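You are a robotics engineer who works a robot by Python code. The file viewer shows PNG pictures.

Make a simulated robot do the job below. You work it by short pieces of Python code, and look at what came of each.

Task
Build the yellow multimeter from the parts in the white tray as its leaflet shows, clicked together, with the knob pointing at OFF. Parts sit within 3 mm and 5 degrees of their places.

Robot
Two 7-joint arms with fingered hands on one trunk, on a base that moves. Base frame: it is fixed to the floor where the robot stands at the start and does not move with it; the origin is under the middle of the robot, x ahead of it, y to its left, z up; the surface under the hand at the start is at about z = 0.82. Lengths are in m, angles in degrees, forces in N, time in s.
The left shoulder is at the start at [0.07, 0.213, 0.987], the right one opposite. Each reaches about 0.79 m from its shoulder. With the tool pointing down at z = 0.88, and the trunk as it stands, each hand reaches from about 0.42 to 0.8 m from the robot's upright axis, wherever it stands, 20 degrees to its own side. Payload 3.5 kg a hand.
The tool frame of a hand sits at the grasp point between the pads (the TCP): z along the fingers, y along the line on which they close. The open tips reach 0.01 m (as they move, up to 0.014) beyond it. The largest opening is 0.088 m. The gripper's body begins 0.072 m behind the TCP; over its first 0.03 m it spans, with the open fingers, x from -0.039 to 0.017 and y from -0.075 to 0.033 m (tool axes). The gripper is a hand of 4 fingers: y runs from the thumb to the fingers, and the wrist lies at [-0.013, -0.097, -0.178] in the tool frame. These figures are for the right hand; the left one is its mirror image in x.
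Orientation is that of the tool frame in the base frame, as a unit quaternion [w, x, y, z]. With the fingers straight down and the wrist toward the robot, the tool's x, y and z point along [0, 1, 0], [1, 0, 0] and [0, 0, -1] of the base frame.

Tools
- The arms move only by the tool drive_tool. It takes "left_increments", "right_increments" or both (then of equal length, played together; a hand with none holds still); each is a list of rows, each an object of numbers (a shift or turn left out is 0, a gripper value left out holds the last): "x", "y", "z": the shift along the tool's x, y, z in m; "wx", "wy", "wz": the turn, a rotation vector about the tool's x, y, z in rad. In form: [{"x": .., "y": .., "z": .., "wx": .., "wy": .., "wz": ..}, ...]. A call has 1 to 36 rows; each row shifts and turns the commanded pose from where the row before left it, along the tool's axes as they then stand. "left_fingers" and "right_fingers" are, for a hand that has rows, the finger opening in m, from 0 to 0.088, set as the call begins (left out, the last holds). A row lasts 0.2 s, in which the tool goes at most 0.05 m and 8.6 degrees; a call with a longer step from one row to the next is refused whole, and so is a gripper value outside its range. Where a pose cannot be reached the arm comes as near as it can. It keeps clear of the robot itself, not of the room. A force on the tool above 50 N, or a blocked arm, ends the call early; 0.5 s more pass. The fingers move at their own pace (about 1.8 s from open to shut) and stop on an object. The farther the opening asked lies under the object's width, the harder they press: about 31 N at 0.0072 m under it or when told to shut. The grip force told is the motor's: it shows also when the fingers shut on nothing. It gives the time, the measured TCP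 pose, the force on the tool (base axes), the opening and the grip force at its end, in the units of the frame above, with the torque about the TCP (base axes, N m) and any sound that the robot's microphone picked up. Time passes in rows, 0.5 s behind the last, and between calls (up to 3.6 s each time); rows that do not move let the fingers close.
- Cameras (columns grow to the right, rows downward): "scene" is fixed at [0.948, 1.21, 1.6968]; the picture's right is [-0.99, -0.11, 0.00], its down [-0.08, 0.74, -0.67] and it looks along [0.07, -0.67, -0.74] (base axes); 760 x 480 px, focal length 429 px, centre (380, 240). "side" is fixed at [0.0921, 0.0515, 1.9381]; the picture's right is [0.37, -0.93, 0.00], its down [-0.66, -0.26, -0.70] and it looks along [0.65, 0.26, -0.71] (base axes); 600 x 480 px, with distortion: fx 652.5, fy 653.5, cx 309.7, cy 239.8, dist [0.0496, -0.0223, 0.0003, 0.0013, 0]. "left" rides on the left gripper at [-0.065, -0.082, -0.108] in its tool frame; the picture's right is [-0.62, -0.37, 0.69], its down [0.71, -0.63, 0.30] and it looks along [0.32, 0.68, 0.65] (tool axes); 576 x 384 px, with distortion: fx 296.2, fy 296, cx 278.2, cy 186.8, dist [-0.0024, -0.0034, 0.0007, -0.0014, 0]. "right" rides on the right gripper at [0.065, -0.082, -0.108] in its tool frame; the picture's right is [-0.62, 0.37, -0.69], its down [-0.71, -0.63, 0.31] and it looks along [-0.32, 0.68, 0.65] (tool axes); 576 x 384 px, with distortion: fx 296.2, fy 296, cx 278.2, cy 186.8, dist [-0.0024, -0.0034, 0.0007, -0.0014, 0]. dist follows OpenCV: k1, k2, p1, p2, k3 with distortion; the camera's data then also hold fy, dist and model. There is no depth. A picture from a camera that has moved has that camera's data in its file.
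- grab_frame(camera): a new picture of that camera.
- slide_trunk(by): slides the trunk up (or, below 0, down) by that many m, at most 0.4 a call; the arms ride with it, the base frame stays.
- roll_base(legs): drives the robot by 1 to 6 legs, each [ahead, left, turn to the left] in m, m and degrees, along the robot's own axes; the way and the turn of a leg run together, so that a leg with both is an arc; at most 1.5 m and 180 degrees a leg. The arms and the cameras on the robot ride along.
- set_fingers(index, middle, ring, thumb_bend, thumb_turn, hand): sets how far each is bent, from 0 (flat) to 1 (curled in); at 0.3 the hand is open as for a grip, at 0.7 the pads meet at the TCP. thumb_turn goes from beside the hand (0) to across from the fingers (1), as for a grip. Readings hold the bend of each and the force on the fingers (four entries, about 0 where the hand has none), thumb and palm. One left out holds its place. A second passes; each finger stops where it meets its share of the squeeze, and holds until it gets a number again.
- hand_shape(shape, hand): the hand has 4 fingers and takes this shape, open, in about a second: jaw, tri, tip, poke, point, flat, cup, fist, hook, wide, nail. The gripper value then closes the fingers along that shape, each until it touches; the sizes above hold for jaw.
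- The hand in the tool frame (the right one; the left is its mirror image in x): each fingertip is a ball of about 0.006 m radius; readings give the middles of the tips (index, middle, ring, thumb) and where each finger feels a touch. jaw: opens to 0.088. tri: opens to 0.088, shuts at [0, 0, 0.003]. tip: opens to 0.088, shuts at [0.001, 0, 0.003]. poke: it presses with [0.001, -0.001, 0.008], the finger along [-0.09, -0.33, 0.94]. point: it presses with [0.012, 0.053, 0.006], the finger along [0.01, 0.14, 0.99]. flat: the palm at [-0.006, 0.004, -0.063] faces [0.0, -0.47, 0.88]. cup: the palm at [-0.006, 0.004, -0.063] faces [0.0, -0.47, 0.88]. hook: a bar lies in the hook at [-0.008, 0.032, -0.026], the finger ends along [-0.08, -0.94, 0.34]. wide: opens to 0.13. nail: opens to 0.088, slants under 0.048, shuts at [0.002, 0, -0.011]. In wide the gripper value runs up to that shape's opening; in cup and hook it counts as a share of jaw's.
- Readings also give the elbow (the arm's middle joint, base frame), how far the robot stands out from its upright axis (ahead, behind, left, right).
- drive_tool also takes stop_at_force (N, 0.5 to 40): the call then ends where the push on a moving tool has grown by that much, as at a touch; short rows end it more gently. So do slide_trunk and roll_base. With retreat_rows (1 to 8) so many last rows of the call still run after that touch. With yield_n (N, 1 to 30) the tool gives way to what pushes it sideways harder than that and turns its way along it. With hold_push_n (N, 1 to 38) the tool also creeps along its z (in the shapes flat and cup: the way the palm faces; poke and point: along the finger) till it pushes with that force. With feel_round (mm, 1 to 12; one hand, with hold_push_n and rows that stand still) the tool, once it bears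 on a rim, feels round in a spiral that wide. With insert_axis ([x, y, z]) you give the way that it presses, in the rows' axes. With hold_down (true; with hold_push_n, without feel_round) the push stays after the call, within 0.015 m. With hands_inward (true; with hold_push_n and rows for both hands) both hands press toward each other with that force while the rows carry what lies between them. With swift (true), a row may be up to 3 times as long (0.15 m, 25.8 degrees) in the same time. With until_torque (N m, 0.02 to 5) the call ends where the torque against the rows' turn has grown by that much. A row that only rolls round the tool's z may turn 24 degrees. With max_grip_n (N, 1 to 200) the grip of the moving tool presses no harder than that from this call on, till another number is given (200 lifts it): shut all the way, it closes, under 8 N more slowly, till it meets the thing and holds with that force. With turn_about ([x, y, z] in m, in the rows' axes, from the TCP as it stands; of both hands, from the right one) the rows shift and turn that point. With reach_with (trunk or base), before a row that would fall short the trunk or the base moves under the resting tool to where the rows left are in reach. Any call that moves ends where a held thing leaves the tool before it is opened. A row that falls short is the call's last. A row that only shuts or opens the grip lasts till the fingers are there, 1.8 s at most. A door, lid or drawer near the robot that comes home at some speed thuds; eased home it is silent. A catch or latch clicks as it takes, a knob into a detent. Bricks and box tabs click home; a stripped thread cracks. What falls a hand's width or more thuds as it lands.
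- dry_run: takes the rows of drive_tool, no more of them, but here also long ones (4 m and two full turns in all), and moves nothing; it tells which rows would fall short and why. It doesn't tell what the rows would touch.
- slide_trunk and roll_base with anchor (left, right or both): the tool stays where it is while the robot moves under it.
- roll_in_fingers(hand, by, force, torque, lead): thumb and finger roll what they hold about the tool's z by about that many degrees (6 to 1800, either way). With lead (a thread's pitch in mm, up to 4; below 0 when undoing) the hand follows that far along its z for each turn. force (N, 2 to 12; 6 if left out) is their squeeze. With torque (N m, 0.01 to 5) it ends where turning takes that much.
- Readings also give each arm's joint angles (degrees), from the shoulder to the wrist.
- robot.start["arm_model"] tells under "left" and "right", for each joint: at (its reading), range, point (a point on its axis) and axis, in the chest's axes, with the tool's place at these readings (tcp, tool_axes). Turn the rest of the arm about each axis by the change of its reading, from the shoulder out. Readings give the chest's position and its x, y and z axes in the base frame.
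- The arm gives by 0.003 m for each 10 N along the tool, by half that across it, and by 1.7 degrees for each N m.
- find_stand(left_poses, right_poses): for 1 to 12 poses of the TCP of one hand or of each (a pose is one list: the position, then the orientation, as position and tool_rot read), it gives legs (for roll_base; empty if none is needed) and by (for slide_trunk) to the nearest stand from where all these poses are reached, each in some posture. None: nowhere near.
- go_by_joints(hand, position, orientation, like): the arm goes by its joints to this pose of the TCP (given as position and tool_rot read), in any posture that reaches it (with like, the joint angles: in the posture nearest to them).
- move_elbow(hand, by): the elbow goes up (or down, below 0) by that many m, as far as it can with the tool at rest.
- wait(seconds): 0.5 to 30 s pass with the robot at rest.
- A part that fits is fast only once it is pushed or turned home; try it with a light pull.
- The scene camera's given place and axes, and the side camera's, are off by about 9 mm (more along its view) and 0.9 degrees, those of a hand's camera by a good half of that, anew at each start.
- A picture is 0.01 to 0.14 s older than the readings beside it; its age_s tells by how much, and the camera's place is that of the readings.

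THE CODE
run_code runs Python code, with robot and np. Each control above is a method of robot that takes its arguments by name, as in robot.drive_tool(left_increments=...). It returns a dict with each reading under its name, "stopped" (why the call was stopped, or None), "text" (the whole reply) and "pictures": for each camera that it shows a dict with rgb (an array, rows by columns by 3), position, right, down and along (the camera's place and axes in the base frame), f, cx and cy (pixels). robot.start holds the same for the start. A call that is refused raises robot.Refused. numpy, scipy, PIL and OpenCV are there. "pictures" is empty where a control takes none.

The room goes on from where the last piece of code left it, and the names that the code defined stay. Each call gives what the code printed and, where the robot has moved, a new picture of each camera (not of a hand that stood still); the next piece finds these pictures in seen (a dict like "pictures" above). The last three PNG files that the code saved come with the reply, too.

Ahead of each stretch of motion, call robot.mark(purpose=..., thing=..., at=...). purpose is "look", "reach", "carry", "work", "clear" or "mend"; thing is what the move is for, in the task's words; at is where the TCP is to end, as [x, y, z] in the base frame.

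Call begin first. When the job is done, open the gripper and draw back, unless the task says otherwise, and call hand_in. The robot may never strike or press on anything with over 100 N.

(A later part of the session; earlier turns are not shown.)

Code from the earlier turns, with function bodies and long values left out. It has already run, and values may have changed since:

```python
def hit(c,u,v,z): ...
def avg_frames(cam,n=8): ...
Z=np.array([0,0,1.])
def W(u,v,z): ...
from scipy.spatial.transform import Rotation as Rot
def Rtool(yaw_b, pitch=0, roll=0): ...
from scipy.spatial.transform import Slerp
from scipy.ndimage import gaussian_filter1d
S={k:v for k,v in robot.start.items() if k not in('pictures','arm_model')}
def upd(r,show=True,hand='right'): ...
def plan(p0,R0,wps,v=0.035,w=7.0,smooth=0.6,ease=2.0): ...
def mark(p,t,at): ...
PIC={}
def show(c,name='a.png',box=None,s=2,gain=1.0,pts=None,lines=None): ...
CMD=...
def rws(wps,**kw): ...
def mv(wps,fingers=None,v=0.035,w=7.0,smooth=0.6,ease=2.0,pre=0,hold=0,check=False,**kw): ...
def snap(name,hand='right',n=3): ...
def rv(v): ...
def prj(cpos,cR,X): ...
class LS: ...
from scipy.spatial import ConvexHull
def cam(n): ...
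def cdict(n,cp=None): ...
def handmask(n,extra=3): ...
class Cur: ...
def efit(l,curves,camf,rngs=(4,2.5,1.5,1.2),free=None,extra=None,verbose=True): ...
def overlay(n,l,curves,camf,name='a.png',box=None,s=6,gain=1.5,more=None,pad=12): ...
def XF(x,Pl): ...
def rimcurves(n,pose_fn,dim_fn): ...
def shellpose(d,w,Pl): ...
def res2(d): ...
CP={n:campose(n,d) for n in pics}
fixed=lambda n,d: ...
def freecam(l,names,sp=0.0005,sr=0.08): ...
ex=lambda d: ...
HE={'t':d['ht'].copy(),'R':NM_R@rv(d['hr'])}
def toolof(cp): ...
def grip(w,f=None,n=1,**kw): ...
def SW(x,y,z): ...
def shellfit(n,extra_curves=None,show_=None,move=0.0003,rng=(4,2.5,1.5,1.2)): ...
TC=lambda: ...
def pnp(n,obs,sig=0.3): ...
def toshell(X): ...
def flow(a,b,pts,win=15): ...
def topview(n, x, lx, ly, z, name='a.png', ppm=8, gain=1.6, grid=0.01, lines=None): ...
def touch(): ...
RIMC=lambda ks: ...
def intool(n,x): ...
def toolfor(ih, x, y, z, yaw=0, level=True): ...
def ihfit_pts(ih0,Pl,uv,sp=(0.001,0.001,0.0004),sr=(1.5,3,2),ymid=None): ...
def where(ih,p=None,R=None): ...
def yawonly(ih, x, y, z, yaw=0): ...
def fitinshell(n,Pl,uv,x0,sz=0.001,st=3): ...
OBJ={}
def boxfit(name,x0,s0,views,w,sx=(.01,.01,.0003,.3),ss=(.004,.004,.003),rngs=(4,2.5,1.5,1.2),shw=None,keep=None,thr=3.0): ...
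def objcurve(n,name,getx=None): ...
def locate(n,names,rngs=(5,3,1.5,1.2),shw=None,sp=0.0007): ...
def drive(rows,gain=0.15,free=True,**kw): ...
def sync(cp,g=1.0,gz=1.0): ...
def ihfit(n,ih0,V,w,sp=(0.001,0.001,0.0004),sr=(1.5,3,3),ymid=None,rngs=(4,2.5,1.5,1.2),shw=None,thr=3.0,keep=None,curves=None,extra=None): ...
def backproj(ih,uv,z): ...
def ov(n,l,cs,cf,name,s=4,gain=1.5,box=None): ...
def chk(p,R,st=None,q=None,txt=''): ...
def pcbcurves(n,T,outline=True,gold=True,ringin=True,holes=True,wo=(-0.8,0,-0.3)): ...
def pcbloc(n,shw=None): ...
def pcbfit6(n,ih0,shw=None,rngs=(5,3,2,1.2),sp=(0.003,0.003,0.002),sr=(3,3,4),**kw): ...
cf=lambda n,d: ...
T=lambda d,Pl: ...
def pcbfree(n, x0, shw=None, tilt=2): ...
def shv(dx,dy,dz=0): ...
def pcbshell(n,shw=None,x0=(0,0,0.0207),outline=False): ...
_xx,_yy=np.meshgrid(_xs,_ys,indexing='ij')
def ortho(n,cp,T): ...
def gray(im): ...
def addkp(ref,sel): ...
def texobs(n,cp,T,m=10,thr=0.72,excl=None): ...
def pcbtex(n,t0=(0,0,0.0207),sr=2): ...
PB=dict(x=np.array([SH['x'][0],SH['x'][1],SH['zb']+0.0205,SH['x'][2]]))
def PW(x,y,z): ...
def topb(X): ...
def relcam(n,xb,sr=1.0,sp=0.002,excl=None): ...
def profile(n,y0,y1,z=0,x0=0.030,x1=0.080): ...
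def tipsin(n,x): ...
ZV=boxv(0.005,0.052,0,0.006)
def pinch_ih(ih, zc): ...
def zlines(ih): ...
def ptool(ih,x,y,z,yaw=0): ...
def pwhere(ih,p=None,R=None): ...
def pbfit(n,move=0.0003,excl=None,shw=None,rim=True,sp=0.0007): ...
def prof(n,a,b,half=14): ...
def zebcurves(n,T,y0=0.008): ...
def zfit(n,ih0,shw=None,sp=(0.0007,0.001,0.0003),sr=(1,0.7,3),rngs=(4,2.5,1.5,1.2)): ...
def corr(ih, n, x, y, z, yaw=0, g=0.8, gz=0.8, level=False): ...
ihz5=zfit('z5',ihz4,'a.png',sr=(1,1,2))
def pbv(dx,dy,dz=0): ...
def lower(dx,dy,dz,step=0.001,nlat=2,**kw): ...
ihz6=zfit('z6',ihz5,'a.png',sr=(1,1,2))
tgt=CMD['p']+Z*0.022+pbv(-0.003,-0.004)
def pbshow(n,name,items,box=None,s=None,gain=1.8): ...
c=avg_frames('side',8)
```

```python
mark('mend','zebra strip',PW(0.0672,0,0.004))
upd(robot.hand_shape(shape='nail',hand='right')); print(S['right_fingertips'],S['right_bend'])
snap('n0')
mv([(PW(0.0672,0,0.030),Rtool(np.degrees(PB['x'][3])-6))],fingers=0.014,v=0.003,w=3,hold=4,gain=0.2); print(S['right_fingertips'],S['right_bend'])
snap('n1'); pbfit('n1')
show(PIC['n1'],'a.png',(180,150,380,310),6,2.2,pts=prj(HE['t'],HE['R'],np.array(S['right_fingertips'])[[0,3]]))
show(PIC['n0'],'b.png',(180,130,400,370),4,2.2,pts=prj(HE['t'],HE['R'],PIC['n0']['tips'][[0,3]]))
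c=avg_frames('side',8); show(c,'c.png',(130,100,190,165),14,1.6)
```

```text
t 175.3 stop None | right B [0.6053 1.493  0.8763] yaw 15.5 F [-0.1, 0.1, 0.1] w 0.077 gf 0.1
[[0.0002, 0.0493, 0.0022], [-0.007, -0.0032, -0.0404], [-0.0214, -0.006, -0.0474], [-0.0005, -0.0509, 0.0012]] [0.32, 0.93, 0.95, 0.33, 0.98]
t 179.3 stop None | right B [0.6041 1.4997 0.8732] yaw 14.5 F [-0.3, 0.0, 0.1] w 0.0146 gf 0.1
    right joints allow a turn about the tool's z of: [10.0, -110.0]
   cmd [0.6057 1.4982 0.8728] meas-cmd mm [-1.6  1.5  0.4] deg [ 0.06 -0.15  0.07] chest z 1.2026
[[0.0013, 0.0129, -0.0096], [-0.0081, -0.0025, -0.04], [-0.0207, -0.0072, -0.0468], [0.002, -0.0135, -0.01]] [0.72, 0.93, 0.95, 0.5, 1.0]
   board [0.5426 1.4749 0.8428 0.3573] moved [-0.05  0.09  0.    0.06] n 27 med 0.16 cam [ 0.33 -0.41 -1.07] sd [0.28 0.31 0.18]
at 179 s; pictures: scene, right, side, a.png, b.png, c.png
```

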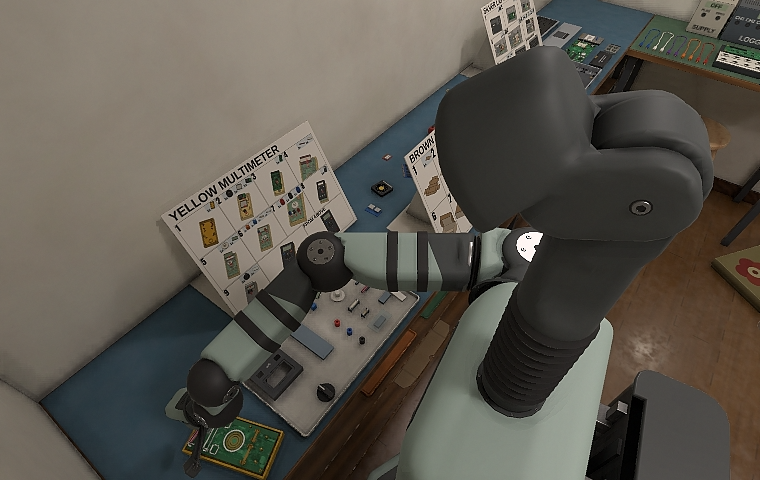

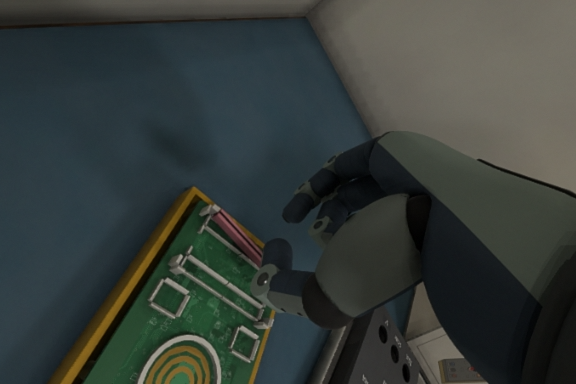

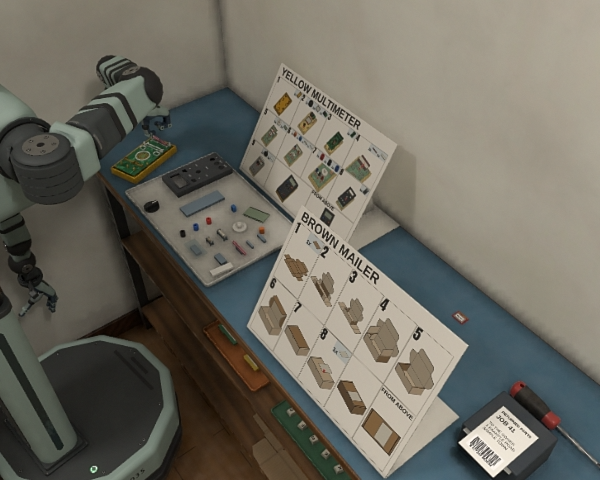

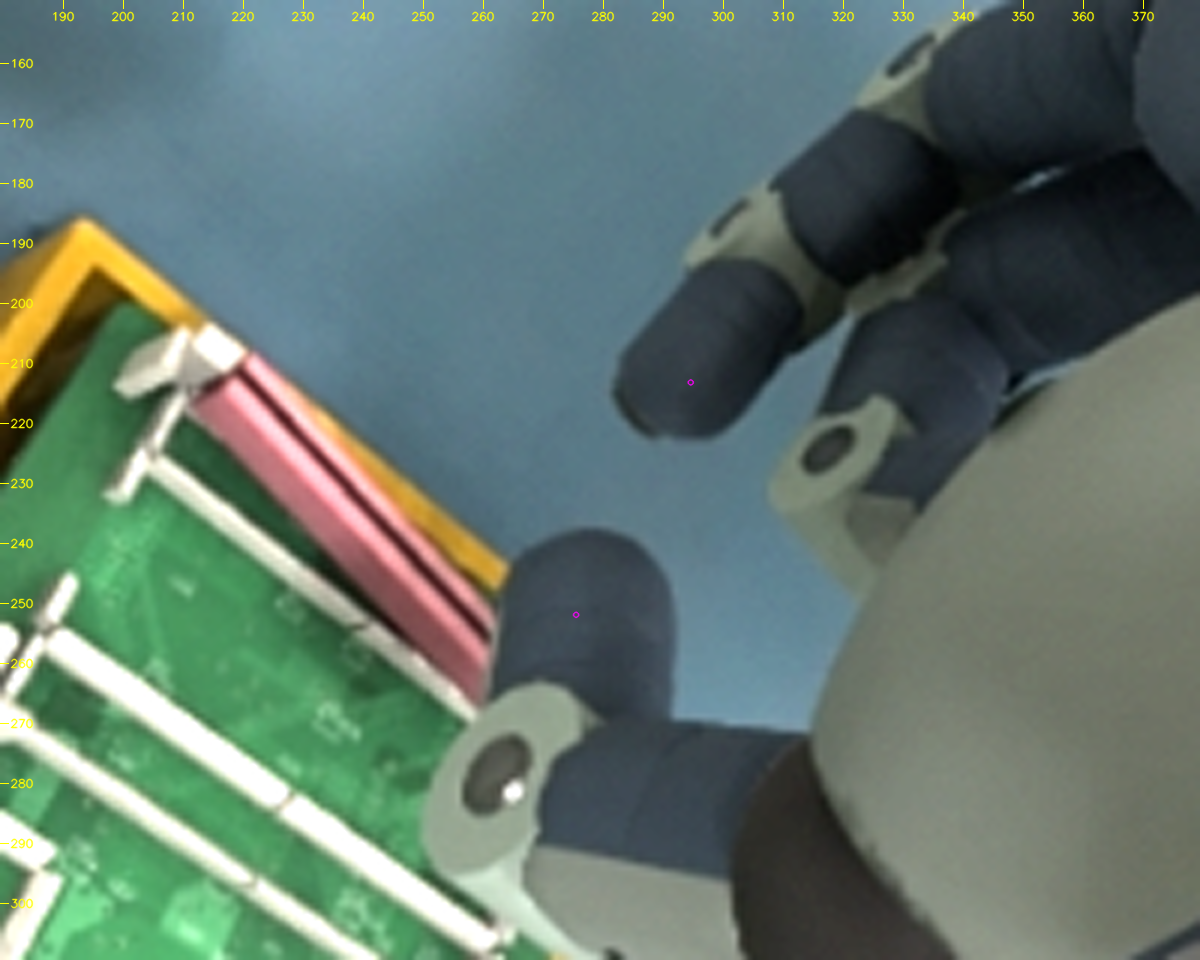

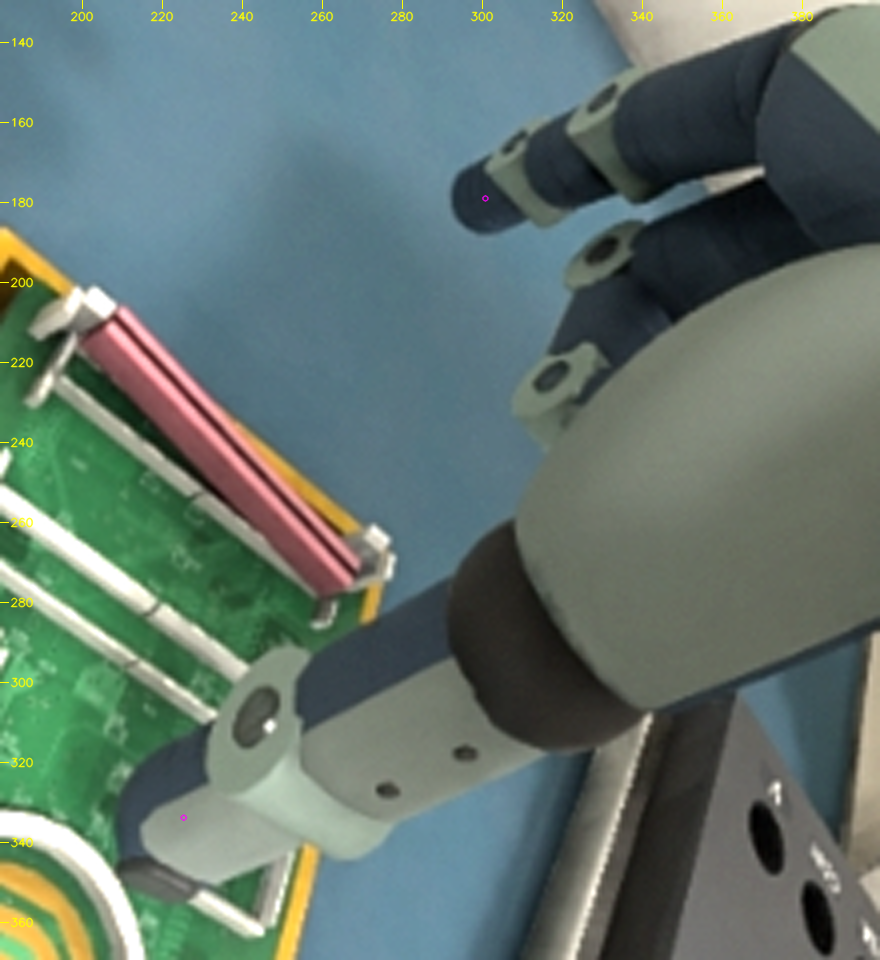

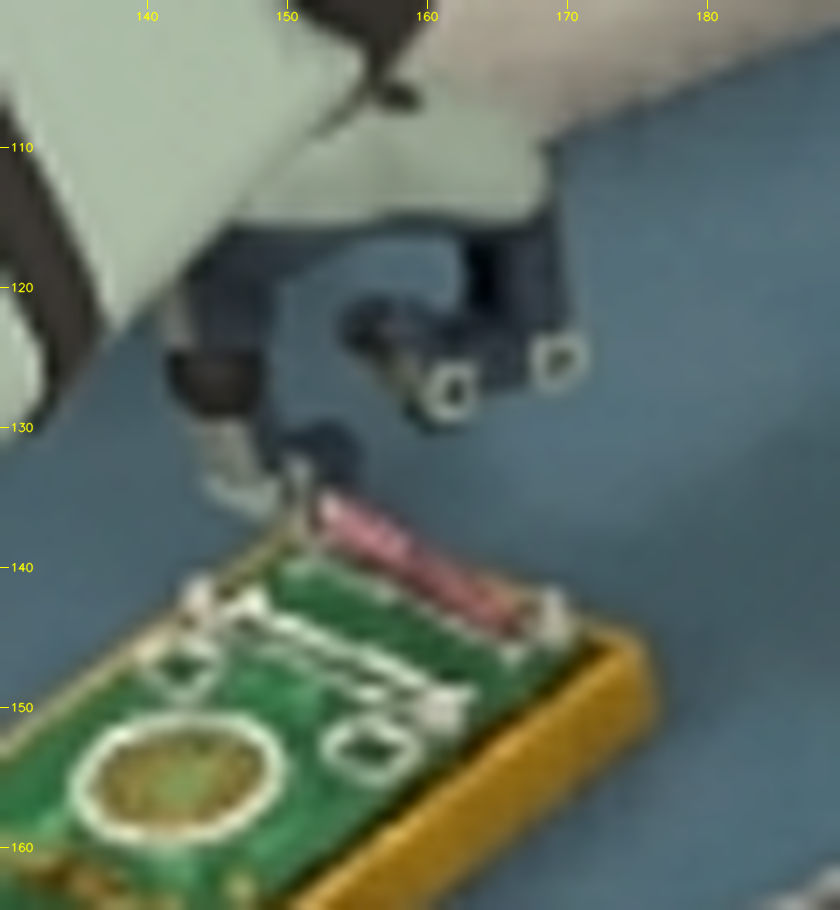

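```python
pbfit('n0')
l=LS(); l.add('t',[0.0674,0,0.003],0.002); l.add('r',[0,0,np.radians(-8.7)],np.radians([5,5,5]))
T=lambda d,Pl: XF(PB['x'],np.asarray(Pl)@rv(d['r']).T+d['t'])
cs=[]
for n in ['n0','n1']: cs+=zebcurves(n,T,-0.024)[:2]+[Cur(n,lambda d:T(d,ZV),(1,-1,0),hull=True,thr=3)]
d=efit(l,cs,fixed); print(d['t']*1e3,np.degrees(d['r']),l.sd['t']*1e3)
upd(robot.hand_shape(shape='tip',hand='right'))
yb=np.degrees(PB['x'][3]); R=Rtool(yb+45)
mv([(PW(0.0671,0.0002,0.022)+R@[0,0.0005,0],R)],fingers=0.024,v=0.003,w=6,gain=0.2,hold=1); print(S['right_fingertips'])
snap('n2'); pbfit('n2'); tipsin('n2',PB['x']);
```

```text
board [0.5427 1.4749 0.8428 0.3576] moved [0.09 0.04 0.   0.02] n 21 med 0.17 cam [-0.43 -0.12 -0.62] sd [0.28 0.31 0.18]
  fit n0 n 92 med|e| 0.18 rms 0.27
  fit n1 n 62 med|e| 0.11 rms 0.26
[67.3545 -0.0832  3.1378] [ 1.0476 -0.6381 -7.974 ] [0.1519 0.1393 0.2062]
t 180.2 stop None | right B [0.604  1.4998 0.8732] yaw 14.5 F [0.5, 0.2, 0.1] w 0.0774 gf 0.2
t 183.0 stop None | right B [0.6059 1.4978 0.8651] yaw 65.7 F [0.6, 0.2, -0.1] w 0.0235 gf 0.0
    right joints allow a turn about the tool's z of: [60.0, -60.0]
   cmd [0.6057 1.4991 0.8648] meas-cmd mm [ 0.2 -1.3  0.3] deg [-0.22 -0.24  0.23] chest z 1.2026
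[[0.0002, 0.0179, 0.0039], [-0.0067, -0.0028, -0.04], [-0.0208, -0.0059, -0.047], [0.0001, -0.0187, 0.0022]]
   board [0.5428 1.4749 0.8428 0.3591] moved [0.03 0.02 0.   0.08] n 51 med 0.23 cam [ 0.06  0.2  -0.75] sd [0.28 0.3  0.1 ]
   tips in part: index [79.9 12.7 17.6] thumb [ 54.1 -13.2  19.5] []
at 183 s; pictures: scene, right, side
```

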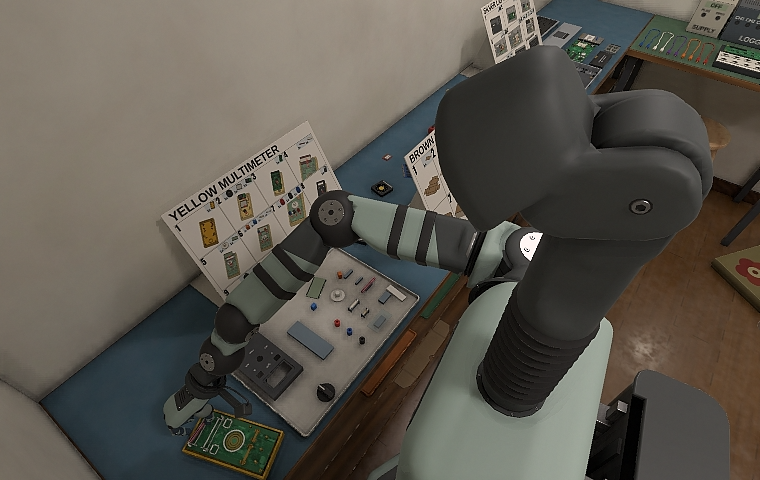

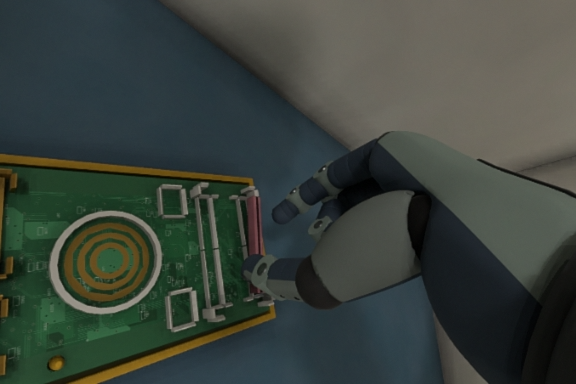

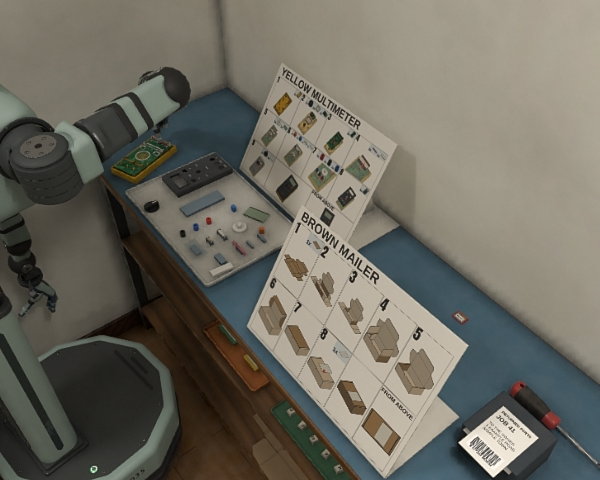

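```python
mark('mend','zebra strip',CMD['p']-Z*0.009)
p1=CMD['p']-Z*0.0088+pbv(0,0.0002); R1=CMD['R']@rv([np.radians(-2),0,0]); R2=rv([0,0,np.radians(18)])@R1
rows=rws([(p1,R1)],v=0.003,w=2,ease=1)+plan(p1,R1,[(p1,R2)],v=0.003,w=2.2,ease=1)[0]
drive(rows,stop_at_force=2.5,gain=0)
snap('n3'); pbfit('n3'); tipsin('n3',PB['x']); pbshow('n3','a.png',[ZV+[0.0669,0,0]])
```

```text
t 186.1 stop None | right B [0.6044 1.4976 0.857 ] yaw 83.5 F [-0.5, 0.2, -0.4] w 0.0235 gf 0.0
    right joints allow a turn about the tool's z of: [80.0, -40.0]
   cmd [0.6057 1.499  0.856 ] meas-cmd mm [-1.3 -1.4  1. ] deg [ 0.11 -0.09 -0.09] chest z 1.2026
   board [0.5427 1.4747 0.8428 0.3583] moved [-0.1  -0.19  0.   -0.05] n 45 med 0.22 cam [ 0.69  1.25 -0.81] sd [0.28 0.3  0.1 ]
   tips in part: index [75.2 16.8  9.8] thumb [ 58.6 -15.8  10.2] []
at 186 s; pictures: scene, right, side, a.png
```

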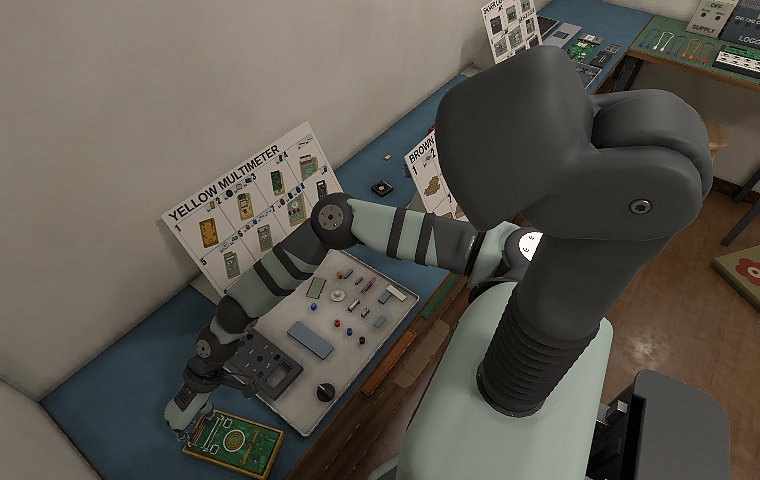

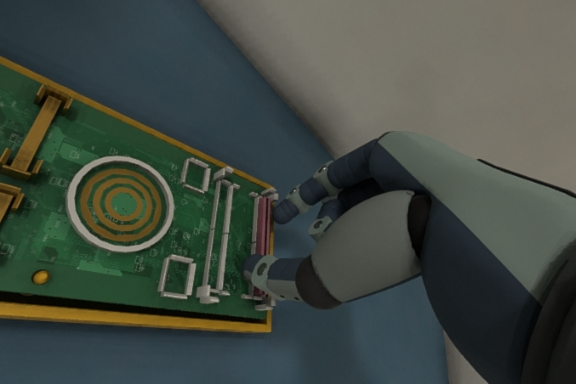

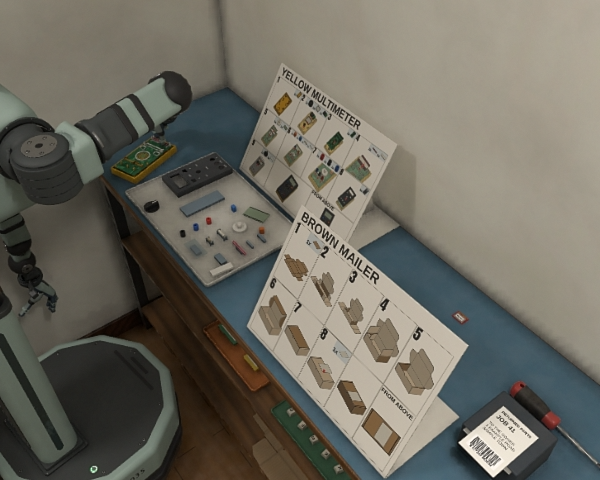

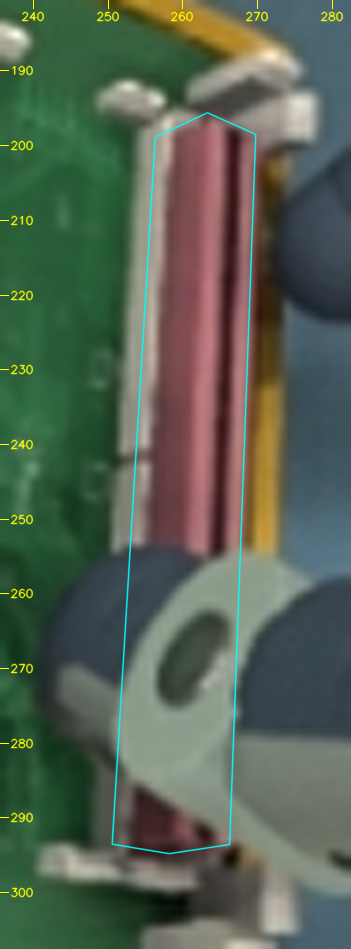

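```python
l=LS(); l.add('t',[0.0669,0,0.0],[0.0004,0.001,0.003]); l.add('r',[0,0,0],np.radians([3,3,1]))
T=lambda d,Pl: XF(PB['x'],np.asarray(Pl)@rv(d['r']).T+d['t'])
d=efit(l,zebcurves('n3',T,-0.008)[:2],fixed); print(d['t']*1e3,np.degrees(d['r']))
addkp(ortho('z7',CP['z7'],lambda P:XF(PB['x'],P)),(_xx>0.0)&(_xx<0.062))
addkp(ortho('n3',CP['n3'],lambda P:XF(PB['x'],P)),(_xx>-0.03)&(_xx<0.035))
z1=OBJ['z1']['x']
mark('reach','zebra strip',W(z1[0],z1[1],0.8393))
mv([(CMD['p']+Z*0.022,CMD['R']),(W(0.585,1.35,0.89),Rtool(55)),(W(z1[0],1.07,0.876),Rtool(3,-3)),(W(z1[0],z1[1],0.856),Rtool(0.4,-3))],fingers=0.016,v=0.04,w=8,gain=0.2,pre=0,check=True) if False else None
rows=rws([(CMD['p']+Z*0.022,CMD['R']),(W(0.585,1.35,0.89),Rtool(55)),(W(z1[0],1.07,0.876),Rtool(3,-3)),(W(z1[0],z1[1],0.856),Rtool(0.4,-3))],v=0.04,w=8)
print([round(r_['z'],4) for r_ in rows[:4]],[round(np.hypot(r_['x'],r_['y']),4) for r_ in rows[:4]],[round(np.degrees(r_['wz']),1) for r_ in rows[:4]])
print(robot.dry_run(right_increments=rows)['text'][:60])
drive(rows,gain=0.2)
snap('z8'); locate('z8',['z1','risN','risW','lcd'],shw='a.png')
```

```text
fit n3 n 26 med|e| 0.06 rms 0.06
[66.8927  0.0001  0.5886] [-0.0859 -1.6158  0.0361]
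36
35
[-0.0063, -0.0142, -0.0073, -0.0039] [np.float64(0.0033), np.float64(0.0154), np.float64(0.034), np.float64(0.0375)] [np.float64(0.7), np.float64(3.0), np.float64(6.5), np.float64(7.1)]
every row is in reach
right fingertips at the last pose, as 
t 190.2 stop None | right B [0.5619 1.0381 0.8577] yaw 0.4 F [0.3, -0.5, -0.4] w 0.0235 gf 0.1
    right joints allow a turn about the tool's z of: [0.0, -200.0]
   cmd [0.5635 1.0378 0.856 ] meas-cmd mm [-1.6  0.3  1.7] deg [-0.27 -0.02 -0.02] chest z 1.2028
  fit z8 n 229 med|e| 0.11 rms 0.24
   located z8 [-1.29 -0.97 -0.55] sd [0.03 0.06 0.09]
at 190 s; pictures: scene, right, side, a.png
```

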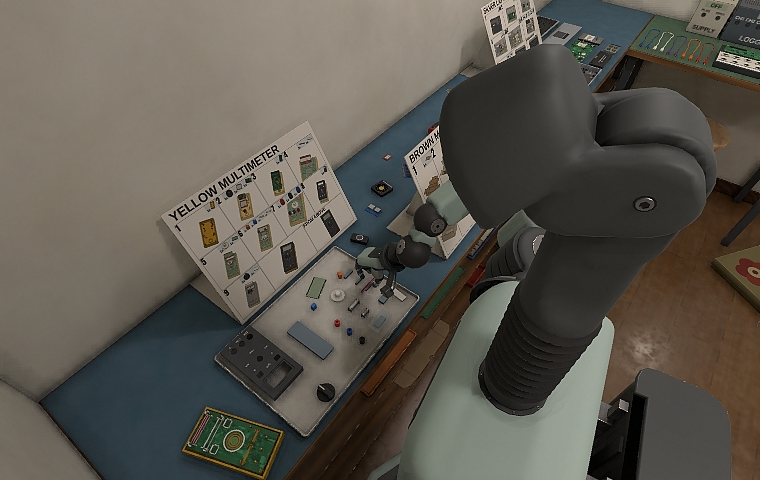

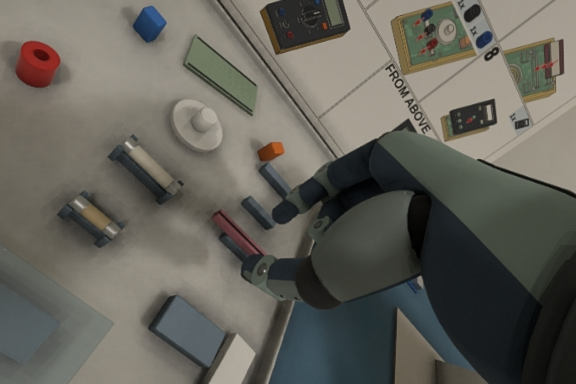

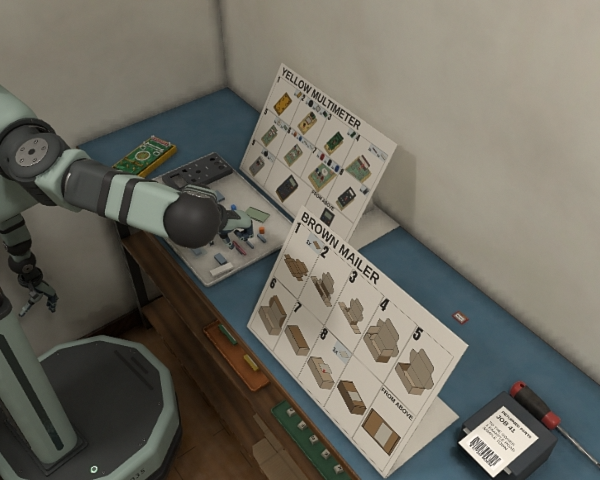

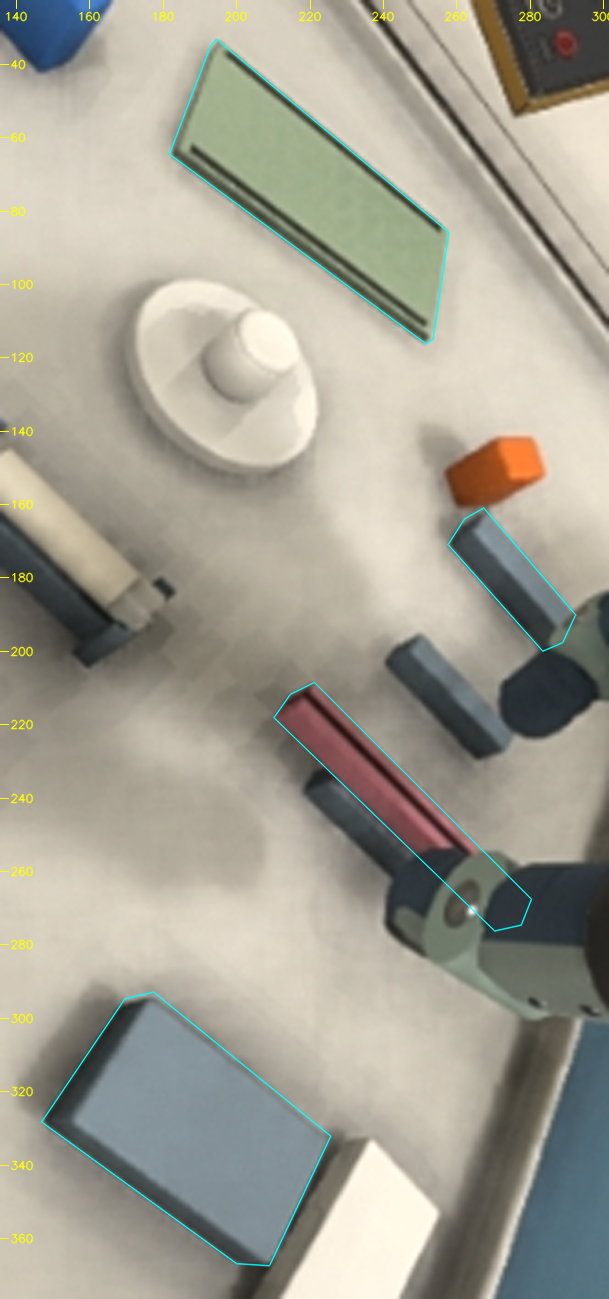

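```python
def plan2(p0,R0,wps,v=0.04,w=8.0,smooth=0.55,ease=1.5):
    # like plan, a waypoint may carry its own pace (m per row) for the stretch that leads to it
    ps=[np.array(p0)]+[np.array(a[0],float) for a in wps]; Rs=[R0]+[a[1] for a in wps]; T=[0]
    for i,a in enumerate(wps):
        d=np.linalg.norm(ps[i+1]-ps[i]); an=np.degrees(Rot.from_matrix(Rs[i].T@Rs[i+1]).magnitude())
        T.append(T[-1]+max(d/(a[2] if len(a)>2 else v),an/w,1e-3))
    T=np.array(T); M=600; tt=np.linspace(0,T[-1],M)
    Pp=np.stack([np.interp(tt,T,np.array(ps)[:,k]) for k in range(3)],1); Q=Slerp(T,Rot.from_matrix(np.array(Rs)))(tt).as_quat()
    for i in range(1,M):
        if Q[i]@Q[i-1]<0: Q[i]*=-1
    sg=min(smooth/(T[-1]/(M-1)),80); n=int(4*sg)+1
    def sm(A):
        E=np.r_[2*A[0]-A[n:0:-1],A,2*A[-1]-A[-2:-n-2:-1]]; return gaussian_filter1d(E,sg,axis=0)[n:-n]
    Pp=sm(Pp);Q=sm(Q); N=int(np.ceil(T[-1]+ease))
    k=np.arange(N)+.5; vel=np.minimum(1,np.minimum(k,N-k)/max(ease,.5)); s=np.r_[0,np.cumsum(vel)]; s=s/s[-1]*(M-1)
    Pn=np.stack([np.interp(s,np.arange(M),Pp[:,k]) for k in range(3)],1); Rn=Rot.from_quat(np.stack([np.interp(s,np.arange(M),Q[:,k]) for k in range(4)],1)).as_matrix()
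    rows=[]
    for i in range(N):
        d=Rn[i].T@(Pn[i+1]-Pn[i]); wv=Rot.from_matrix(Rn[i].T@Rn[i+1]).as_rotvec()
        rows.append(dict(x=float(d[0]),y=float(d[1]),z=float(d[2]),wx=float(wv[0]),wy=float(wv[1]),wz=float(wv[2])))
    return rows,Pn,Rn
def trav(wps,fingers=None,pre=0,gain=0.2,v=0.04,w=8.0,**kw):
    rows=[{}]*pre+plan2(CMD['p'],CMD['R'],wps,v=v,w=w)[0]
    t=robot.dry_run(right_increments=rows)['text']
    if 'every row is in reach' not in t: print('NOT MOVED:',t); return None
    if fingers is not None: kw['right_fingers']=fingers
    return drive(rows,gain=gain,**kw)
sync(CP['z8'],0.6,0.5)
R=Rtool(np.degrees(z1[3]),-3); tgt=XF(z1,[[0.0006,-0.0003,0.006+0.0022]])[0]
mv([(tgt,R)],fingers=0.013,v=0.007,stop_at_force=2.5,gain=0)
snap('z9'); locate('z9',['z1','risN','risW','lcd']); tipsin('z9',z1);
```

```text
sync mm [-1.22 -0.31  0.42] deg [-0.13 -0.09 -0.11]
t 191.7 stop None | right B [0.5639 1.0371 0.841 ] yaw 0.4 F [-0.6, 1.2, -0.1] w 0.0126 gf 0.1
    right joints allow a turn about the tool's z of: [0.0, -200.0]
   cmd [0.5641 1.0375 0.8396] meas-cmd mm [-0.2 -0.4  1.4] deg [-0.27 -0.02 -0.07] chest z 1.2029
  fit z9 n 228 med|e| 0.16 rms 0.29
   located z9 [-0.41 -0.58 -0.93] sd [0.03 0.06 0.08]
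   tips in part: index [12.7  0.5  4.9] thumb [-13.1  -0.    6.1] []
at 192 s; pictures: scene, right, side
```

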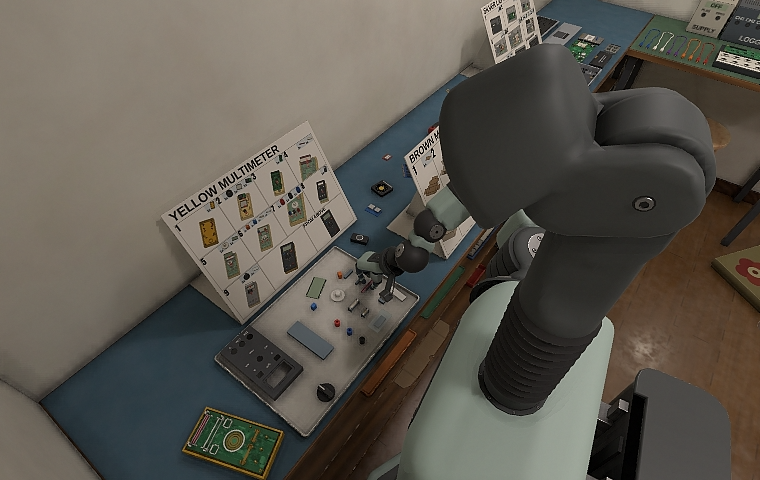

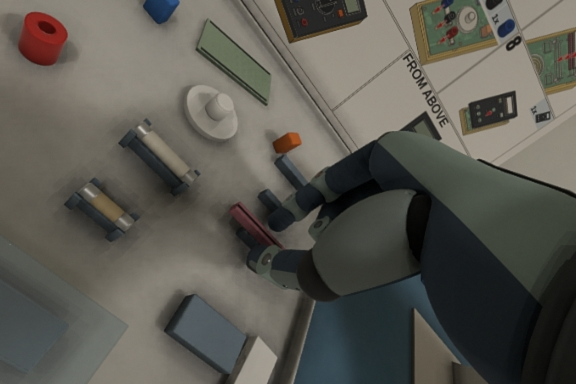

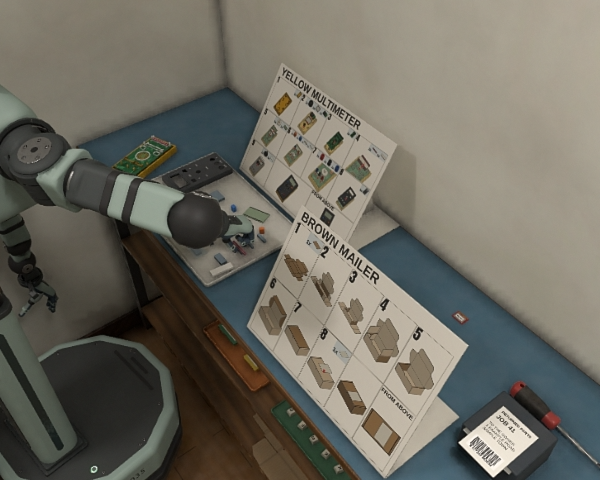

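```python
grip(0.0,2); print(touch())
snap('z10'); locate('z10',['risN','risW','lcd']); tipsin('z10',z1)
a=intool('z10',z1); ihz=zfit('z10',a,'a.png',sr=(3,0.7,3))
print(Rot.from_matrix(np.array([[0,1,0],[1,0,0],[0,0,-1.]]).T@a[1]).as_euler('xyz',degrees=True).round(1),a[0]*1e3)
```

```text
t 192.8 stop None | right B [0.5642 1.0374 0.8412] yaw 0.4 F [-0.2, -0.7, 0.1] w 0.0014 gf 1.8
    right joints allow a turn about the tool's z of: [0.0, -200.0]
   cmd [0.5641 1.0375 0.8396] meas-cmd mm [ 0.  -0.2  1.6] deg [ 0.11  0.43 -0.06] chest z 1.2029
   tips [[0.001, 0.0047, 0.004], [-0.0072, -0.0028, -0.0419], [-0.0208, -0.0055, -0.0493], [0.0, -0.0083, 0.0031]] ff [2.2, 0.0, 0.0, 0.1, 2.2, 0.1]
['right_touch: [[0.0013, 0.0017, 0.0029], -, -, [-0.0004, -0.0035, 0.0033]]']
  fit z10 n 191 med|e| 0.11 rms 0.24
   located z10 [-1.16 -0.16 -0.52] sd [0.03 0.07 0.12]
   tips in part: index [5.5 0.9 5.4] thumb [-7.5 -0.1  5.7] ['right_touch: [[0.0013, 0.0017, 0.0029], -, -, [-0.0004, -0.0035, 0.0033]]']
  fit z10 n 30 med|e| 0.07 rms 0.12
   in hand [-1.12 -1.21  9.04] [ 0.06  0.06 -3.96] sd [0.24 0.38 0.29] [2.38 0.66 0.81]
   euler [-0.1  2.6  4.1]
[-0.2  2.6  0.2] [ 0.0682 -1.0254  9.1211]
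at 193 s; pictures: scene, right, side, a.png
```

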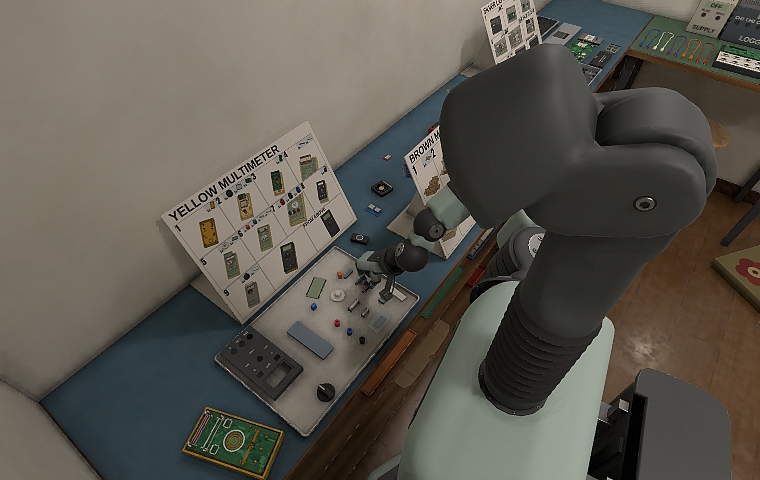

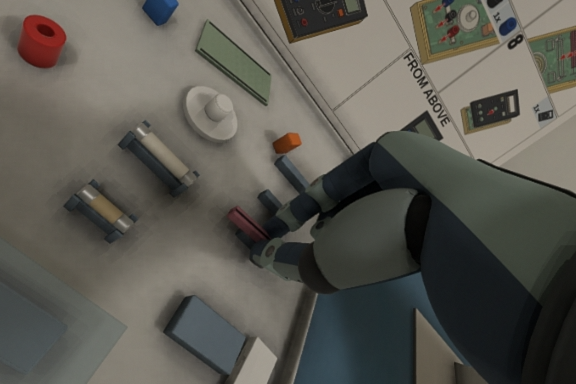

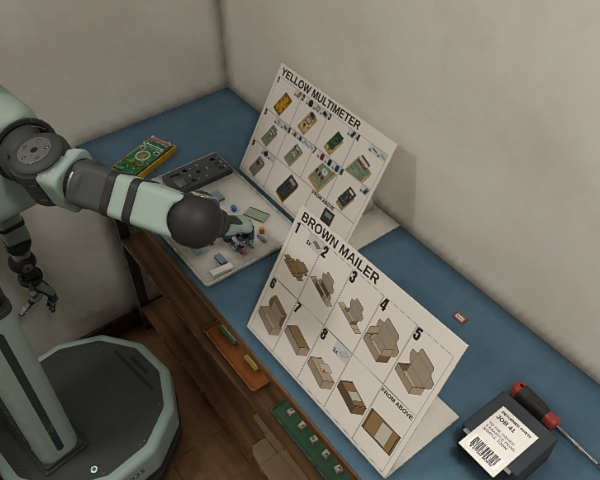

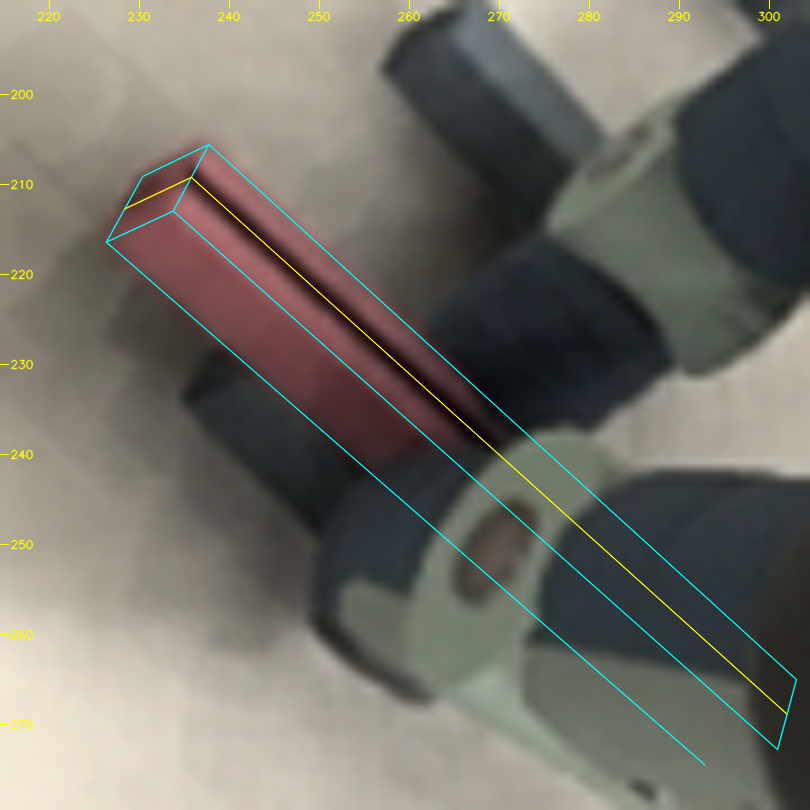

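```python
hov=ptool(ihz,0.0409,0,0.011,2)
mark('carry','zebra strip',ptool(ihz,0.041,0,0.003)[0])
trav([(CMD['p']+Z*0.015,CMD['R'],0.01),(W(0.57,1.12,0.885),Rtool(4,-3)),(hov[0]+W(0,-0.03,0.017)-W(0,0,0),hov[1]),(*hov,0.015)])
print(S['right_fingertips'],touch())
snap('z11'); pbfit('z11'); ihz=zfit('z11',ihz,'a.png',sr=(1.5,2,3)); pwhere(ihz,*toolof(CP['z11']));
```

```text
t 197.2 stop None | right B [0.58   1.4919 0.8646] yaw 18.1 F [-0.2, -0.4, -0.3] w 0.0015 gf 1.5
    right joints allow a turn about the tool's z of: [20.0, -130.0]
   cmd [0.5814 1.4904 0.8629] meas-cmd mm [-1.4  1.5  1.7] deg [ 0.13  0.1  -0.23] chest z 1.2041
[[0.001, 0.0047, 0.004], [-0.0068, -0.003, -0.0431], [-0.0208, -0.0055, -0.0493], [0.0, -0.0083, 0.0031]] ['right_touch: [[0.001, 0.0, 0.0031], -, -, [-0.0001, -0.004, 0.0028]]']
   board [0.5427 1.4747 0.8428 0.3601] moved [ 0.05 -0.02  0.    0.11] n 65 med 0.15 cam [-0.14  0.24 -0.89] sd [0.28 0.29 0.11]
  fit z11 n 30 med|e| 0.05 rms 0.06
   in hand [-0.93 -1.06  9.04] [-0.41  0.17 -0.52] sd [0.38 0.33 0.29] [1.4  1.41 1.14]
   euler [0.  2.2 4.7]
   part on board mm [41.12  1.96 11.78] rpy [ 0.28 -0.48  2.2 ]
at 197 s; pictures: scene, right, side, a.png
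```

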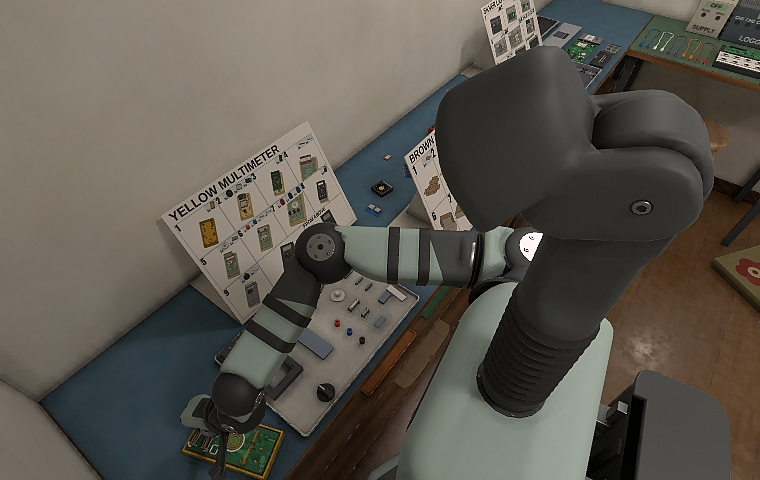

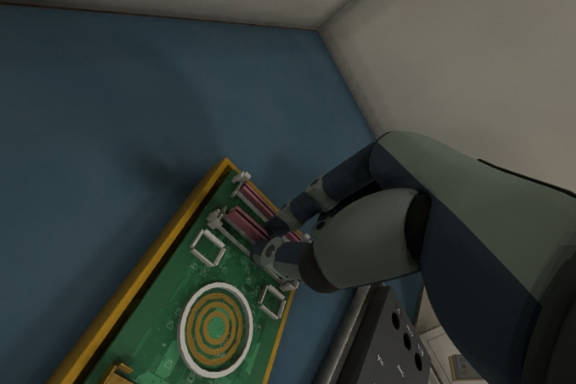

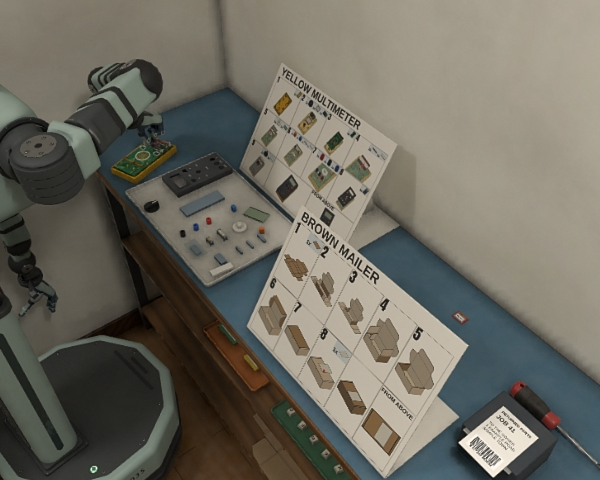

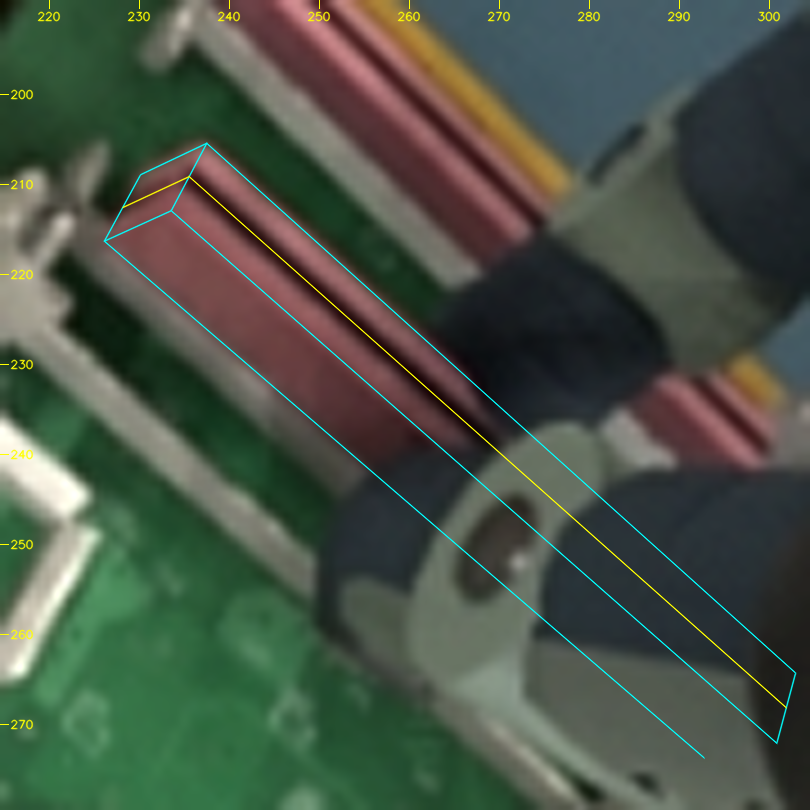

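```python
PB['x'][2]+=0.0008; pbfit('z11',move=0.0001)
tgt=corr(ihz,'z11',0.0409,0.0,0.0046,yaw=2,g=0.75,gz=0.7)
mv([tgt],v=0.0025,w=1,gain=0,stop_at_force=1.2,ease=1)
snap('z12'); pbfit('z12'); ihz=zfit('z12',ihz,None,sr=(1,1,2)); pwhere(ihz,*toolof(CP['z12'])); print(touch())
```

```text
board [0.5427 1.4747 0.8436 0.3603] moved [ 0.   -0.    0.    0.01] n 65 med 0.15 cam [-0.12  0.24 -0.12] sd [0.11 0.13 0.11]
   seen-cmd [-0.2  1.4  1.2]
t 198.2 stop None | right B [0.5812 1.49   0.8576] yaw 18.1 F [0.2, 0.6, 0.6] w 0.0015 gf 1.9
    right joints allow a turn about the tool's z of: [20.0, -120.0]
   cmd [0.5815 1.4891 0.8564] meas-cmd mm [-0.3  0.9  1.2] deg [0.11 0.08 0.01] chest z 1.2041
   board [0.5427 1.4747 0.8436 0.3595] moved [-0.05 -0.06  0.   -0.05] n 53 med 0.18 cam [ 0.41  0.5  -0.5 ] sd [0.28 0.29 0.13]
  fit z12 n 30 med|e| 0.04 rms 0.03
   in hand [-1.13 -1.03  9.02] [-0.06  0.07 -0.12] sd [0.26 0.31 0.29] [0.97 0.87 0.84]
   euler [0.1 2.1 4.8]
   part on board mm [42.12 -0.46  5.19] rpy [ 0.32 -0.44  2.33]
['right_touch: [[0.0015, 0.0003, 0.0027], -, -, [-0.0003, -0.0043, 0.0029]]']
at 198 s; pictures: scene, right, side
```

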